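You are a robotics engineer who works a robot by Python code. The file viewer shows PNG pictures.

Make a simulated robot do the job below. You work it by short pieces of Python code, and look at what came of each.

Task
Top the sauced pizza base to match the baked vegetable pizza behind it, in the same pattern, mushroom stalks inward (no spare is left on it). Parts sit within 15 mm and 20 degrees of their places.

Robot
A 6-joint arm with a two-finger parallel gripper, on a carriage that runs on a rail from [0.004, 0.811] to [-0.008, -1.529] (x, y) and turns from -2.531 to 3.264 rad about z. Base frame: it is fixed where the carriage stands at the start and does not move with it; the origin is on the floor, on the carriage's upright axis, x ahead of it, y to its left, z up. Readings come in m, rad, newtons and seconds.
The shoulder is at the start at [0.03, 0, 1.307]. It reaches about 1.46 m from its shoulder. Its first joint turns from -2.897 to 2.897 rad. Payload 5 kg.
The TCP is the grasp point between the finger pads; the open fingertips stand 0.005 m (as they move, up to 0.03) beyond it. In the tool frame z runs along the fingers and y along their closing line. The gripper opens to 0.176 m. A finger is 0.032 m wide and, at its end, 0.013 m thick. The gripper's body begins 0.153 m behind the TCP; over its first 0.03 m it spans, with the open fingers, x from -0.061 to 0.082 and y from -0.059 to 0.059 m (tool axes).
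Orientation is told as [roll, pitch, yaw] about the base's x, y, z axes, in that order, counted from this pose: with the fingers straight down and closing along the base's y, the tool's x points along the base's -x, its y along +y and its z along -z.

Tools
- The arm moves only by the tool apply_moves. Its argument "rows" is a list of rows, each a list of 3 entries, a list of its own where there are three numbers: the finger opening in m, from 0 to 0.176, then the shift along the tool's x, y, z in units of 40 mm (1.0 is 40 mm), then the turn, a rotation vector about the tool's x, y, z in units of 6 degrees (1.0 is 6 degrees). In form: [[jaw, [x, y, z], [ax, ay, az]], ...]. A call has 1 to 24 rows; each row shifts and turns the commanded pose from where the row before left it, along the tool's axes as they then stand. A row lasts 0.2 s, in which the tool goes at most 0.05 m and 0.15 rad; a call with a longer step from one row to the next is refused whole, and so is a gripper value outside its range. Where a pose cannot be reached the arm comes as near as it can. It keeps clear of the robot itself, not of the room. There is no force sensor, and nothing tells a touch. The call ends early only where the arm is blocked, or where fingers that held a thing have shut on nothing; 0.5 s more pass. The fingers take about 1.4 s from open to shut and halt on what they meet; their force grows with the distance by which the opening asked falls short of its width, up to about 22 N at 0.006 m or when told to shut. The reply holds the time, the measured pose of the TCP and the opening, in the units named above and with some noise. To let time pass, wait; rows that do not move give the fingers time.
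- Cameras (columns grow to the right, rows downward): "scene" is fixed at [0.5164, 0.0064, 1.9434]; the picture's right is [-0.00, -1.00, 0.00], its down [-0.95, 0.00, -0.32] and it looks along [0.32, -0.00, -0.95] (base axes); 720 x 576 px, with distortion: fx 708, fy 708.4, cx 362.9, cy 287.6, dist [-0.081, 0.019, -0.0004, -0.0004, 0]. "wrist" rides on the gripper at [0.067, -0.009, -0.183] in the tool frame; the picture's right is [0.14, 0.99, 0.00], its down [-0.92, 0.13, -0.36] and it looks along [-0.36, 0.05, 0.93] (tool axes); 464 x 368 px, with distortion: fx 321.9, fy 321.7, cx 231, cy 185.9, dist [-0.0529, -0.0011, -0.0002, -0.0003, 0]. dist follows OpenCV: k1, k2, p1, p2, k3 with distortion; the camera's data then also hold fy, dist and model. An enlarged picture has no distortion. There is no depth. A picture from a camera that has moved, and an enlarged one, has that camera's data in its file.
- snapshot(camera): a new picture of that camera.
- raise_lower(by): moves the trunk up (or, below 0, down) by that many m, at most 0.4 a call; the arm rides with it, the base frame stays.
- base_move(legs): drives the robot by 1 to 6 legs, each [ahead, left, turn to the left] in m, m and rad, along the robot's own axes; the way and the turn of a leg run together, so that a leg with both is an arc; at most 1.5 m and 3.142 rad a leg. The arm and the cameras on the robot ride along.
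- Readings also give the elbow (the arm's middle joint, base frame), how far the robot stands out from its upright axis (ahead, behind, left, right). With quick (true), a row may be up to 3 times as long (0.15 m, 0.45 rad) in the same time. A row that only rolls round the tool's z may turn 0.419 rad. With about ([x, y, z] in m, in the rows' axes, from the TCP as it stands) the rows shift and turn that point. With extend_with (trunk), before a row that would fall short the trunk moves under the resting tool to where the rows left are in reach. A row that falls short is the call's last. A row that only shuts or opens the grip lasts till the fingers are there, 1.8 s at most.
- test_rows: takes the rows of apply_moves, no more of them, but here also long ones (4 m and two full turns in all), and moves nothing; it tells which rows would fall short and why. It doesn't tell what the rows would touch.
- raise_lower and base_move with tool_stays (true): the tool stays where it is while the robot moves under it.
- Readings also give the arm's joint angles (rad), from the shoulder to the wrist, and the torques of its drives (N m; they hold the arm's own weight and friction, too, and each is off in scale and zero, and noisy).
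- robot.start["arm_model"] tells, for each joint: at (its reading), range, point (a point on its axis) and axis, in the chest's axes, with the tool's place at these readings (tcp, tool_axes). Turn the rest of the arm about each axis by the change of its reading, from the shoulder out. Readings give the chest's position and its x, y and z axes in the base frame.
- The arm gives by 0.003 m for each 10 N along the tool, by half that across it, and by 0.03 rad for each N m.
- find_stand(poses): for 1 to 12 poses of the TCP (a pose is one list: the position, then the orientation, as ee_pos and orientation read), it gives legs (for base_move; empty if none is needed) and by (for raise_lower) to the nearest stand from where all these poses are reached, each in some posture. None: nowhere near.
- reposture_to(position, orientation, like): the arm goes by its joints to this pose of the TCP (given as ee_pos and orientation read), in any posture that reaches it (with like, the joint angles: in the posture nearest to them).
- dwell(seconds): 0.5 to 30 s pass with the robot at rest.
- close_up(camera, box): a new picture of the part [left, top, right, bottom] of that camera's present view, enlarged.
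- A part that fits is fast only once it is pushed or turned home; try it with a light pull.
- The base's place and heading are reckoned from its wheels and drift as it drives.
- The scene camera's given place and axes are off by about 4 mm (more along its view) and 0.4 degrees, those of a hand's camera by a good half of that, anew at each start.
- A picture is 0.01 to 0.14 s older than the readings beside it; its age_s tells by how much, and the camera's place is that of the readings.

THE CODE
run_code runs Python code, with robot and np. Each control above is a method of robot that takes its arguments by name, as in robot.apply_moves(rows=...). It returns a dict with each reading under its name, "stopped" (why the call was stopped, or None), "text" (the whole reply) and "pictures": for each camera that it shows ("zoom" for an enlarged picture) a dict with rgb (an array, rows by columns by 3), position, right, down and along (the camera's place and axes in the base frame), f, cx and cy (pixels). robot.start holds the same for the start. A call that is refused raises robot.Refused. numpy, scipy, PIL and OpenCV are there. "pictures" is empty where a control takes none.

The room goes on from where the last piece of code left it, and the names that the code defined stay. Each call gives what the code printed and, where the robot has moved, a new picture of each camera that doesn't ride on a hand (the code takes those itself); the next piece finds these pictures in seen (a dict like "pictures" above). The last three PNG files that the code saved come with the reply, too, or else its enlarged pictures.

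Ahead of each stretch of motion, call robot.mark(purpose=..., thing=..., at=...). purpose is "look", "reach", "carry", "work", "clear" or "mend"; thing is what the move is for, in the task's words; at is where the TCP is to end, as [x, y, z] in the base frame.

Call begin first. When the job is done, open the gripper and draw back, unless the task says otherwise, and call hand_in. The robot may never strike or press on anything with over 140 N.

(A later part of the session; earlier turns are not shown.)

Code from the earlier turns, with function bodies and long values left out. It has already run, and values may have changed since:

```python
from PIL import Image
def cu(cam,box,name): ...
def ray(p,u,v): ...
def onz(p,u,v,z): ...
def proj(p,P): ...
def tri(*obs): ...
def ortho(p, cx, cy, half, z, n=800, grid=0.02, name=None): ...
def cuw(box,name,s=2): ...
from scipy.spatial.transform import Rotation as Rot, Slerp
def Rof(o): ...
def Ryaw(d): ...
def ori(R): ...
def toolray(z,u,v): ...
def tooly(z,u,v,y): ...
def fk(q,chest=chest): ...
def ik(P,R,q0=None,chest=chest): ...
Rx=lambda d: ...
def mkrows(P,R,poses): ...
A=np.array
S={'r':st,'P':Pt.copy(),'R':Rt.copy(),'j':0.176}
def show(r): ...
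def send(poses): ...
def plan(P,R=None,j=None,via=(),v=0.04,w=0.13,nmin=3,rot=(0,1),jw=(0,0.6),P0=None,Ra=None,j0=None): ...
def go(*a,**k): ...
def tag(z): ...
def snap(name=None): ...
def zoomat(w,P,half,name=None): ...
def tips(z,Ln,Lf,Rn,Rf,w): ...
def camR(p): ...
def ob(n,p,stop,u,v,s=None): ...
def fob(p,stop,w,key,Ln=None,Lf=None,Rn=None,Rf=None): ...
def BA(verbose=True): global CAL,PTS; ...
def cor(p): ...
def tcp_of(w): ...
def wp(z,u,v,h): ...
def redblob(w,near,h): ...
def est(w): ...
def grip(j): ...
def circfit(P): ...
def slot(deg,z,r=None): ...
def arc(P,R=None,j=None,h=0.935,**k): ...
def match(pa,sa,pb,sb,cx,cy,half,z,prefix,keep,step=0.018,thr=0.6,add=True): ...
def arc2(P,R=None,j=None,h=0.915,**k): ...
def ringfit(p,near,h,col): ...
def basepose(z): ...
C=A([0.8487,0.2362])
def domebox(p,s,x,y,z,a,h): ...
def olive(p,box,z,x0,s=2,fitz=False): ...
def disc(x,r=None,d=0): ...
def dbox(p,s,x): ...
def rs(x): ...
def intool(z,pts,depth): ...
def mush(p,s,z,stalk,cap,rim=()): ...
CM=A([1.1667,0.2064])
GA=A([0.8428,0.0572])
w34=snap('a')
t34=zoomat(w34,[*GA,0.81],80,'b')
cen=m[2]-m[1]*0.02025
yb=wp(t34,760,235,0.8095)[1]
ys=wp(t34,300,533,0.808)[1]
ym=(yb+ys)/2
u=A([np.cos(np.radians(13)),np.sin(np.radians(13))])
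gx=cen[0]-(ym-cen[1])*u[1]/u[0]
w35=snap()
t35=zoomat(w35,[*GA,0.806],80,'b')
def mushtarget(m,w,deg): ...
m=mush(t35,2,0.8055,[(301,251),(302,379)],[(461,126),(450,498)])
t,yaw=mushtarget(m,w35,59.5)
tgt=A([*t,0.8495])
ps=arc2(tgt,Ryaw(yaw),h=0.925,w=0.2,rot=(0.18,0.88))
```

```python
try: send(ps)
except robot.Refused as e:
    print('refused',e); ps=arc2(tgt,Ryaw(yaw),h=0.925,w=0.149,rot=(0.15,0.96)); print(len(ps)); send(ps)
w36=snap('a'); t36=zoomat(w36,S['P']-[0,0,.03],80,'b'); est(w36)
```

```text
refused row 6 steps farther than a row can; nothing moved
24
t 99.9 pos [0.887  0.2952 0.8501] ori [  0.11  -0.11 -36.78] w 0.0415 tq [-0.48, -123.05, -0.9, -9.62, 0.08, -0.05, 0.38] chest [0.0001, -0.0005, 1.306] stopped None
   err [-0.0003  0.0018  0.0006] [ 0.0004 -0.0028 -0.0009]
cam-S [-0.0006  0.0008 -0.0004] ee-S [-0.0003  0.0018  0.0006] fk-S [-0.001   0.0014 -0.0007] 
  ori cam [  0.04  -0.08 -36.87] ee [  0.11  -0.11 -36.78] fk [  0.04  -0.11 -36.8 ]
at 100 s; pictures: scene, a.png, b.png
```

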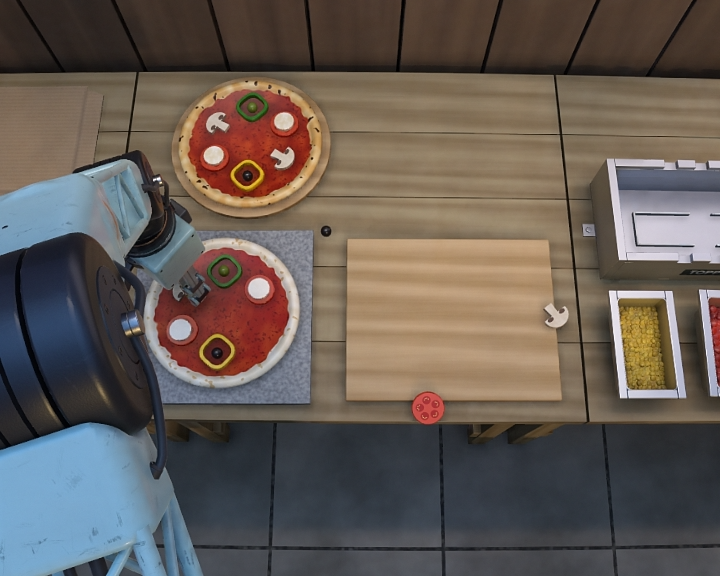

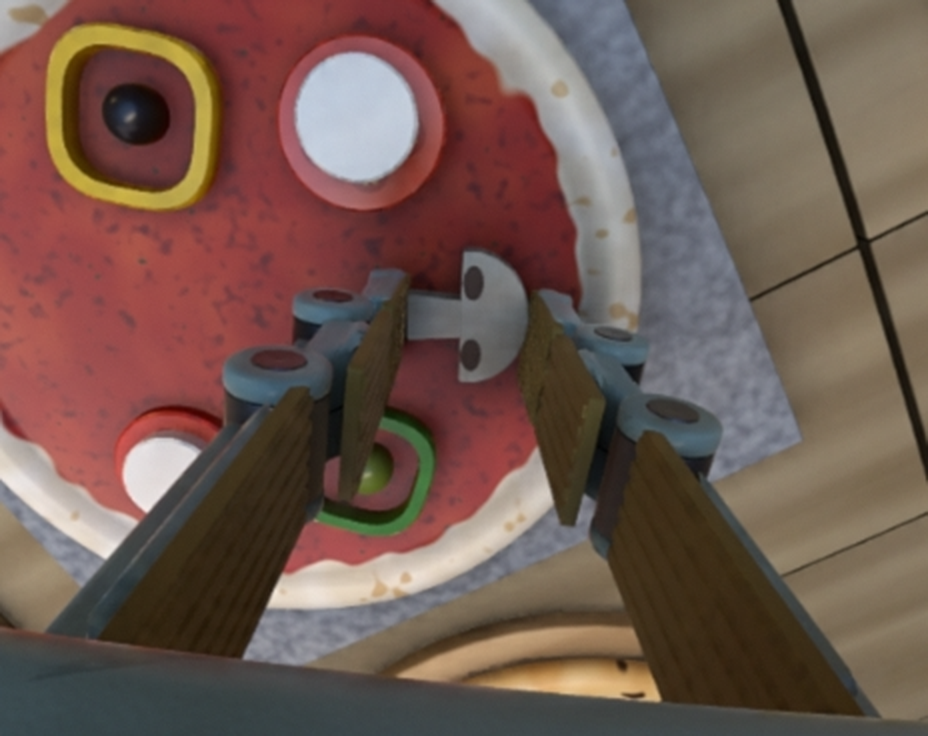

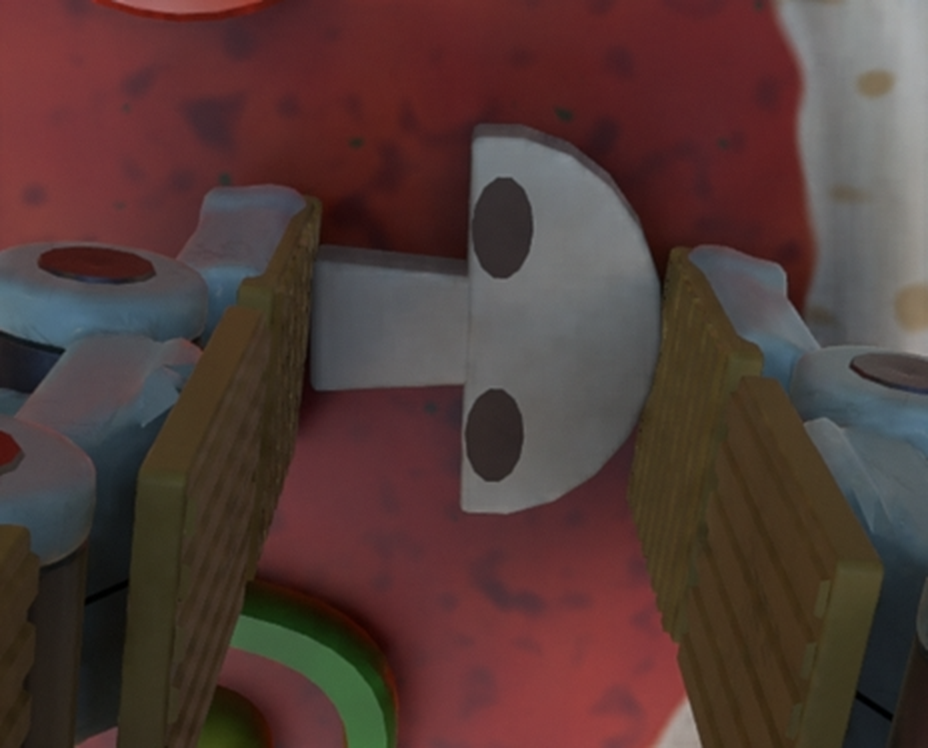

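```python
robot.mark(purpose='clear',thing='mushroom slice',at=tgt.tolist())
grip(0.047)
GB=A([0.8426,-0.3186])+0.0015*A([0.7955,0.606])
robot.mark(purpose='reach',thing='second mushroom slice',at=[GB[0],GB[1],0.8425])
ps=arc([GB[0],GB[1],0.866],Ryaw(-52.7),j=0.056,h=0.93,jw=(0.25,0.6),v=0.043); print(len(ps)); send(ps)
w37=snap('a'); t37=zoomat(w37,[*GB,0.82],80,'b'); est(w37)
zb5=cu('scene',[115,220,335,410],'c'); print(basepose(zb5))
```

```text
t 100.6 pos [0.8871 0.2952 0.8501] ori [  0.11  -0.11 -36.78] w 0.0469 tq [-1.75, -122.3, -1.35, -9.45, 0.05, -0.2, 0.26] chest [0.0001, -0.0005, 1.306] stopped None
   err [-0.0002  0.0018  0.0006] [ 0.0004 -0.0028 -0.0009]
23
t 105.5 pos [ 0.8416 -0.3177  0.8674] ori [  0.11   0.   -52.48] w 0.0558 tq [-0.85, -120.13, -1.46, -9.02, 0.03, -0.05, 0.34] chest [0.0001, -0.0005, 1.306] stopped None
   err [-0.0022 -0.      0.0014] [ 0.0012 -0.0016  0.0038]
cam-S [-0.0011 -0.0002  0.0013] ee-S [-0.0022 -0.      0.0014] fk-S [-0.0012 -0.0006  0.0003] 
  ori cam [  0.08  -0.01 -52.63] ee [  0.11   0.   -52.48] fk [  0.12  -0.04 -52.68]
c (579, 720, 3) {'position': array([0.5164, 0.0064, 1.9434]), 'right': array([-0.0008, -1.    ,  0.    ]), 'down': array([-0.9469,  0.0008, -0.3215]), 'along': array([ 0.3215, -0.0003, -0.9469]), 'f': 2132.1, 'cx': 779.7, 'cy': 205.5, 'age_s': 0.11}
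(array([0.8487, 0.2362]), np.float64(-0.9388982246915253), 72, np.float64(1.0001084518471932))
at 106 s; pictures: scene, a.png, b.png, c.png
```

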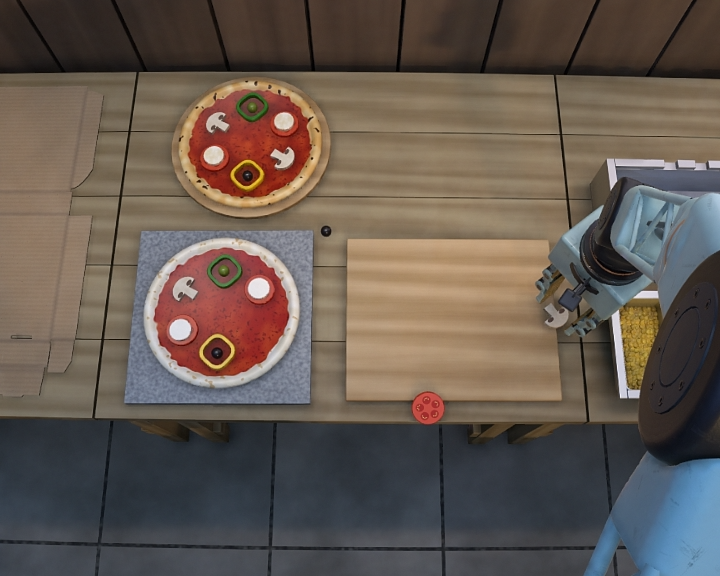

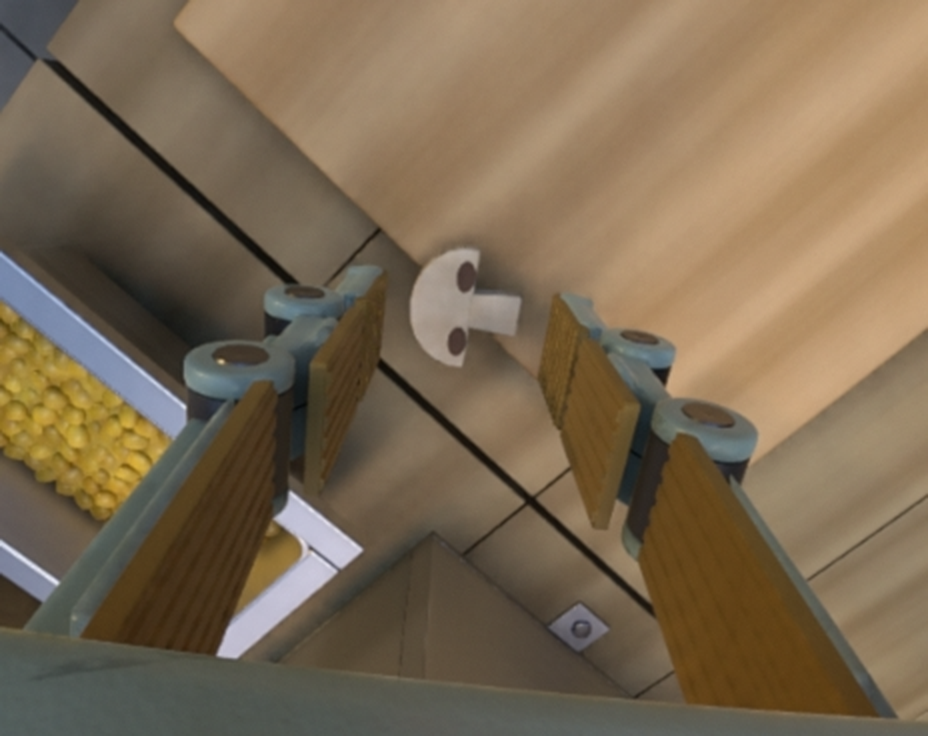

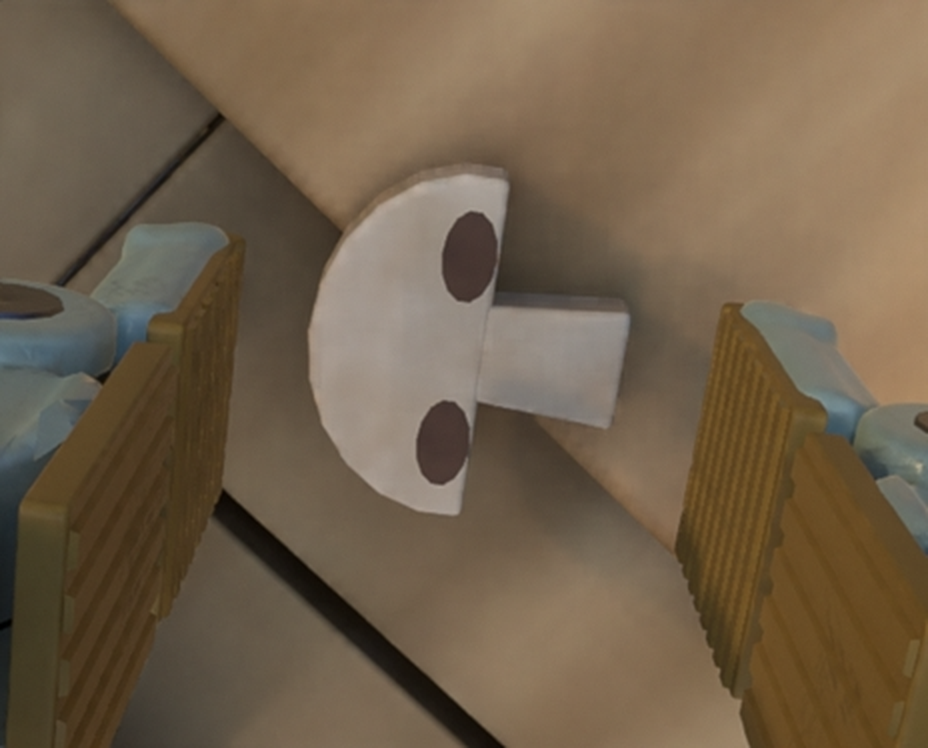

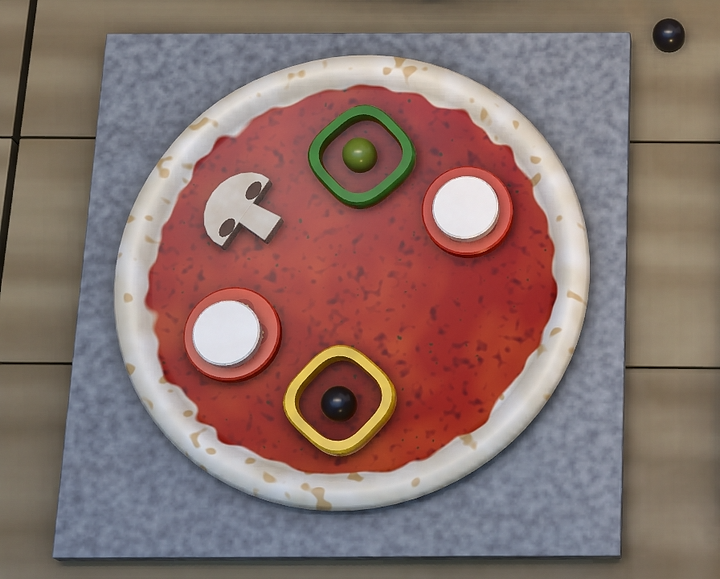

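```python
m=mush(t37,2,0.818,[(629,314),(610,429)],[(508,180),(459,516)],[(308,335)])
cen=m[2]-m[1]*0.0204; print(cen,tcp_of(w37))
g=cen+m[1]*0.0018+A([0.001,0.0])
robot.mark(purpose='reach',thing='second mushroom slice',at=[*g,0.842])
ps=plan(A([*g,0.8418]),v=0.012)
send(ps+[(ps[-1][0],ps[-1][1],0.038)])
w38=snap(); t38=zoomat(w38,[*g,0.818],80,'b'); est(w38)
```

```text
stalk end [ 0.8585 -0.3054] cap mid [ 0.8442 -0.3163] dir 37.5 37.3 cap w 0.0454 stalk l 0.018 len [0.0406]
[ 0.8423 -0.3178] (array([ 0.8427, -0.3179,  0.8673]), array([  0.0786,  -0.0069, -52.6349]))
t 107.7 pos [ 0.8442 -0.3165  0.8412] ori [  0.06  -0.11 -52.48] w 0.0413 tq [-0.91, -120.04, -1.17, -8.65, 0.07, -0.11, 0.31] chest [0.0001, -0.0005, 1.306] stopped None
   err [-0.0005  0.0002 -0.0006] [-0.001  -0.002   0.0038]
cam-S [-0.0015  0.0005 -0.0005] ee-S [-0.0005  0.0002 -0.0006] fk-S [-0.0009 -0.0008  0.0005] 
  ori cam [  0.01  -0.1  -52.55] ee [  0.06  -0.11 -52.48] fk [  0.08  -0.13 -52.59]
at 108 s; pictures: scene, b.png
```

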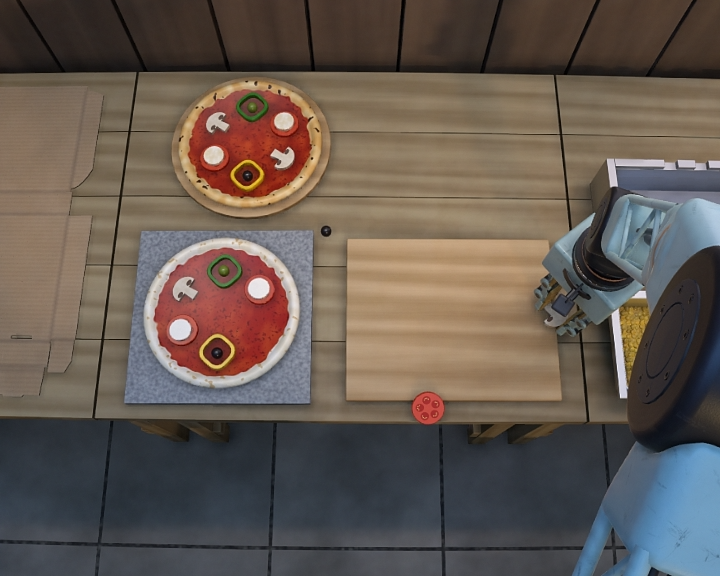

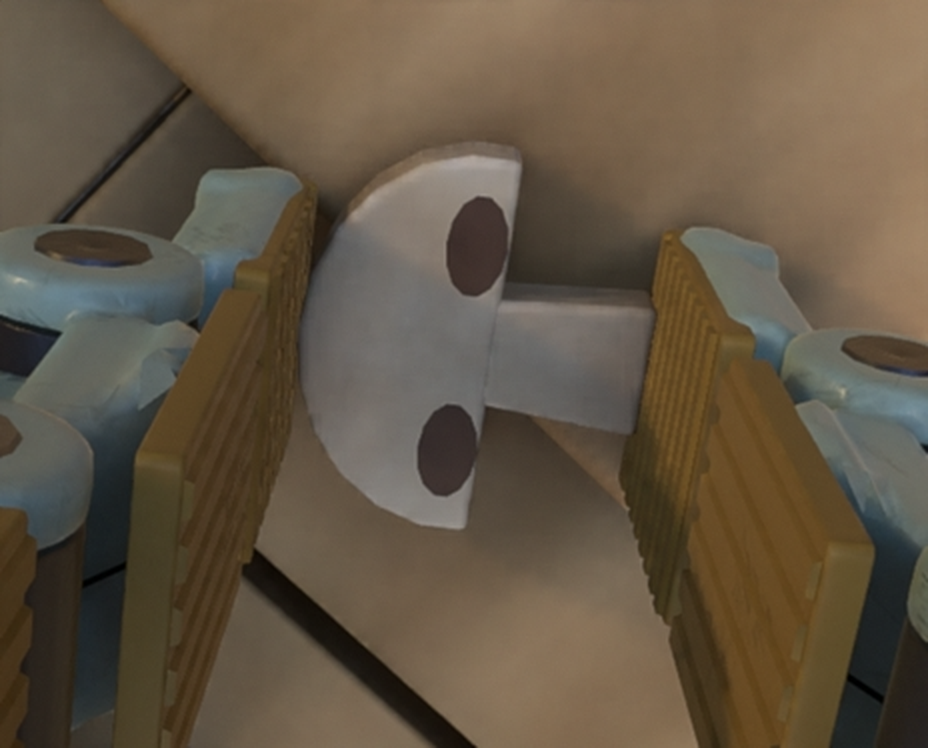

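```python
m=mush(t38,2,0.818,[(654,308),(633,433)],[(521,161),(465,529)])
t,yaw=mushtarget(m,w38,239.5)
tgt=A([t[0]+.0005,t[1]-.0005,0.8478])
robot.mark(purpose='carry',thing='second mushroom slice',at=tgt.tolist())
ps=arc2(tgt,Ryaw(yaw),h=0.915); print(len(ps)); send(ps)
w39=snap('a'); t39=zoomat(w39,S['P']-[0,0,.03],80,'b'); est(w39)
```

```text
stalk end [ 0.859  -0.3038] cap mid [ 0.8448 -0.3147] dir 37.4 37.7 cap w 0.0453 stalk l 0.0179 len []
turn 22.102348995624197 yaw -30.448993077127874 [0.8136 0.1762] finger r [0.0362 0.1077 0.0363 0.1077]
21
t 112.2 pos [0.8107 0.175  0.8483] ori [  0.06   0.11 -30.65] w 0.0413 tq [0.18, -111.8, -1.71, -5.9, -0.01, -0.27, 0.3] chest [0.0001, -0.0004, 1.306] stopped None
   err [-0.0034 -0.0007  0.0005] [ 0.0019  0.0012 -0.0036]
cam-S [-0.0019 -0.001   0.0024] ee-S [-0.0034 -0.0007  0.0005] fk-S [-0.0013 -0.0016 -0.0003] 
  ori cam [  0.11   0.12 -30.83] ee [  0.06   0.11 -30.65] fk [  0.06   0.09 -30.68]
at 112 s; pictures: scene, a.png, b.png
```

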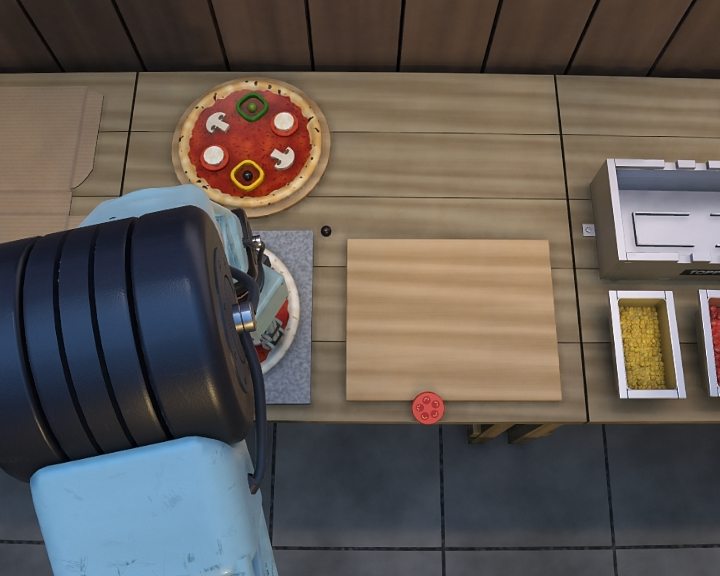

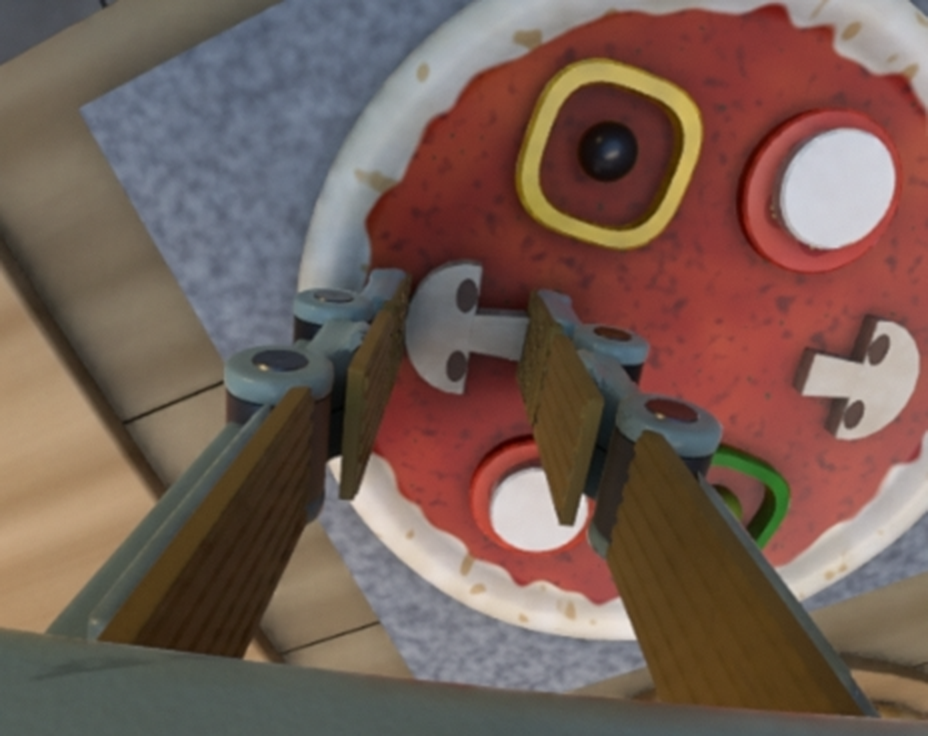

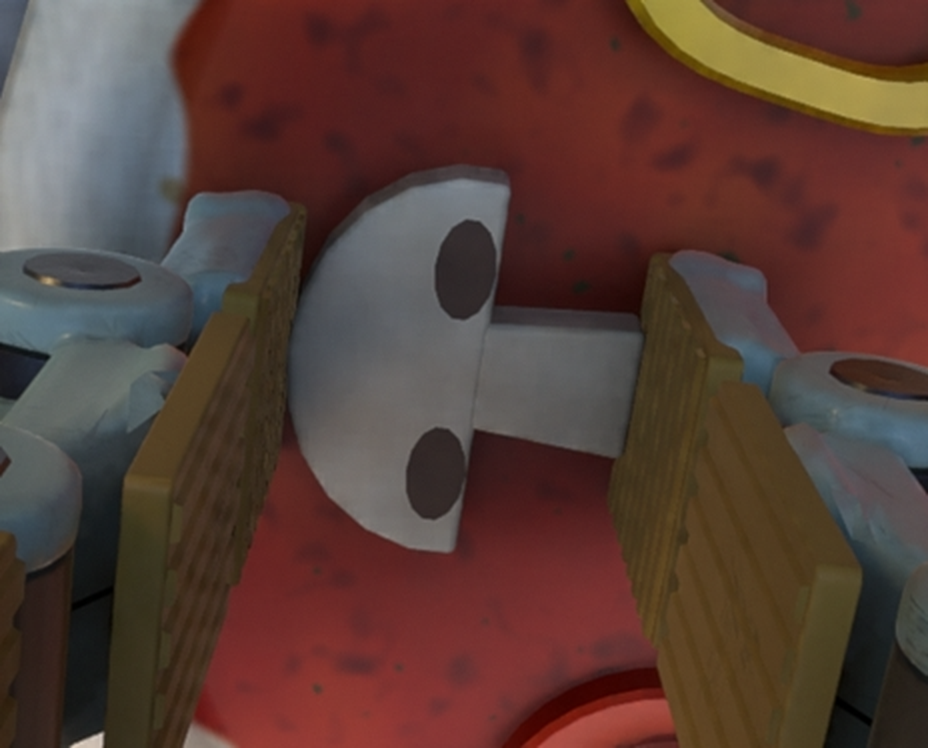

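```python
end=A([0.72,0.42,1.01])
robot.mark(purpose='clear',thing='second mushroom slice',at=end.tolist())
grip(0.0465)
p=S['P']
send(plan(end,j=0.176,via=[[p[0],p[1],0.96],[p[0],p[1],1.0]],jw=(0.35,0.6)))
zf=cu('scene',[115,220,335,410],'a'); print(basepose(zf))
zm2=cu('scene',[162,65,342,225],'b')
a=ortho(cor(zf),C[0],C[1],0.14,0.8235,n=700,grid=0)[0]; b=ortho(cor(zm2),CM[0],CM[1],0.14,0.8235,n=700,grid=0)[0]
Image.fromarray(np.hstack([b,a])).save('b.png'); Image.fromarray((a*.5+b*.5).astype(np.uint8)).save('c.png')
print(ringfit(zf,slot(0,0),0.821,'g'),slot(0,0)); print(ringfit(zf,slot(180,0),0.821,'y'),slot(180,0))
```

```text
t 113.0 pos [0.8104 0.1747 0.8481] ori [  0.     0.11 -30.19] w 0.0464 tq [-0.71, -113.27, -1.82, -6.42, 0.01, -0.23, 0.33] chest [0.0001, -0.0005, 1.306] stopped None
   err [-0.0037 -0.001   0.0003] [0.001  0.0017 0.0044]
t 116.4 pos [0.7158 0.4198 1.0111] ori [  0.    -0.29 -30.37] w 0.1765 tq [-0.69, -107.49, -1.46, -9.34, -0.25, 0.0, 0.46] chest [0.0002, -0.0005, 1.306] stopped None
   err [-0.0042 -0.0002  0.0011] [-0.0025 -0.0043  0.0014]
a (579, 720, 3) {'position': array([0.5164, 0.0064, 1.9434]), 'right': array([-0.0008, -1.    ,  0.    ]), 'down': array([-0.9469,  0.0008, -0.3215]), 'along': array([ 0.3215, -0.0003, -0.9469]), 'f': 2132.1, 'cx': 779.7, 'cy': 205.5, 'age_s': 0.126}
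(array([0.8487, 0.2362]), np.float64(-0.9350211103796502), 56, np.float64(1.0001014490201299))
b (579, 720, 3) {'position': array([0.5164, 0.0064, 1.9434]), 'right': array([-0.0008, -1.    ,  0.    ]), 'down': array([-0.9469,  0.0008, -0.3215]), 'along': array([ 0.3215, -0.0003, -0.9469]), 'f': 2513.4, 'cx': 758.6, 'cy': 800.6, 'age_s': 0.126}
(array([0.9166, 0.2348]), 'corner deg', np.float64(-0.6), 'flat', np.float64(0.0524), 'corner', np.float64(0.0589), 'oval', np.float64(0.0004)) [0.9187 0.2362 0.    ]
(array([0.7775, 0.2379]), 'corner deg', np.float64(4.8), 'flat', np.float64(0.0528), 'corner', np.float64(0.0597), 'oval', np.float64(0.0002)) [0.7787 0.2362 0.    ]
at 116 s; pictures: scene, a.png, b.png, c.png
```

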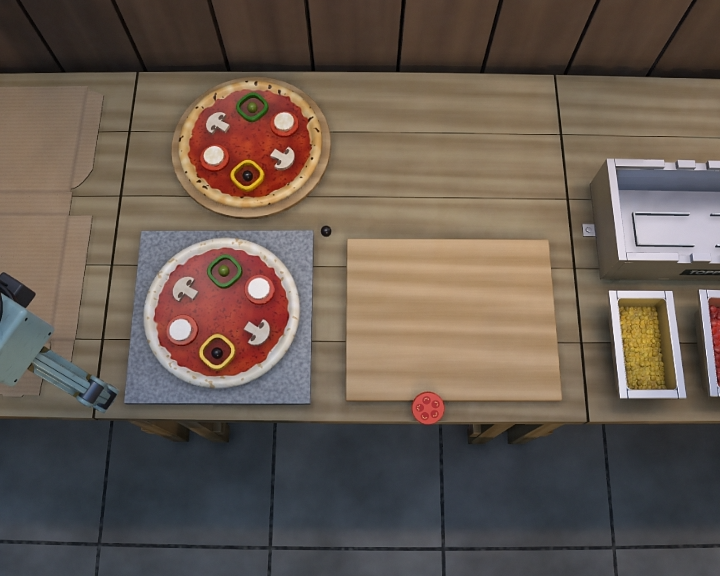

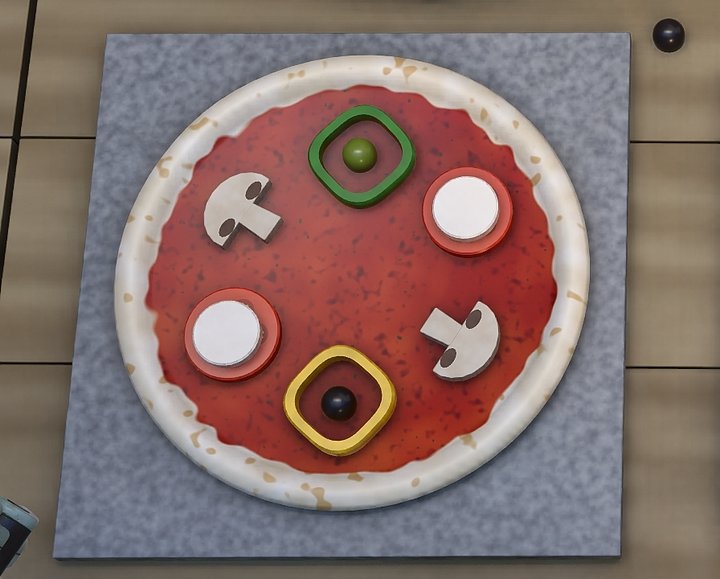

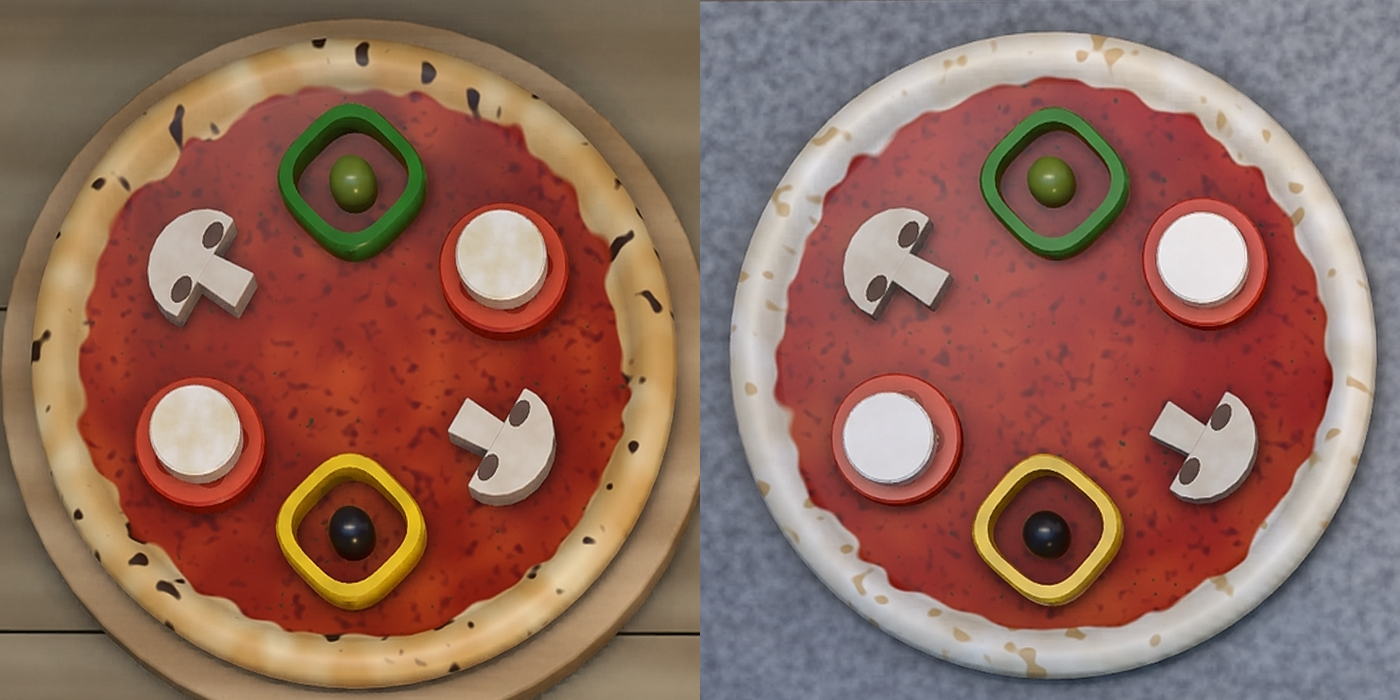

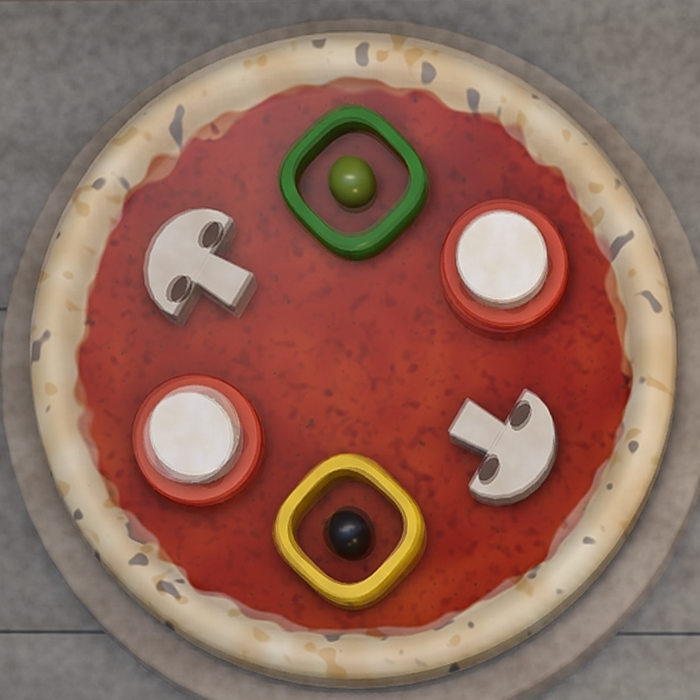

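Request:
hand_in()

```text
Handed in.
```

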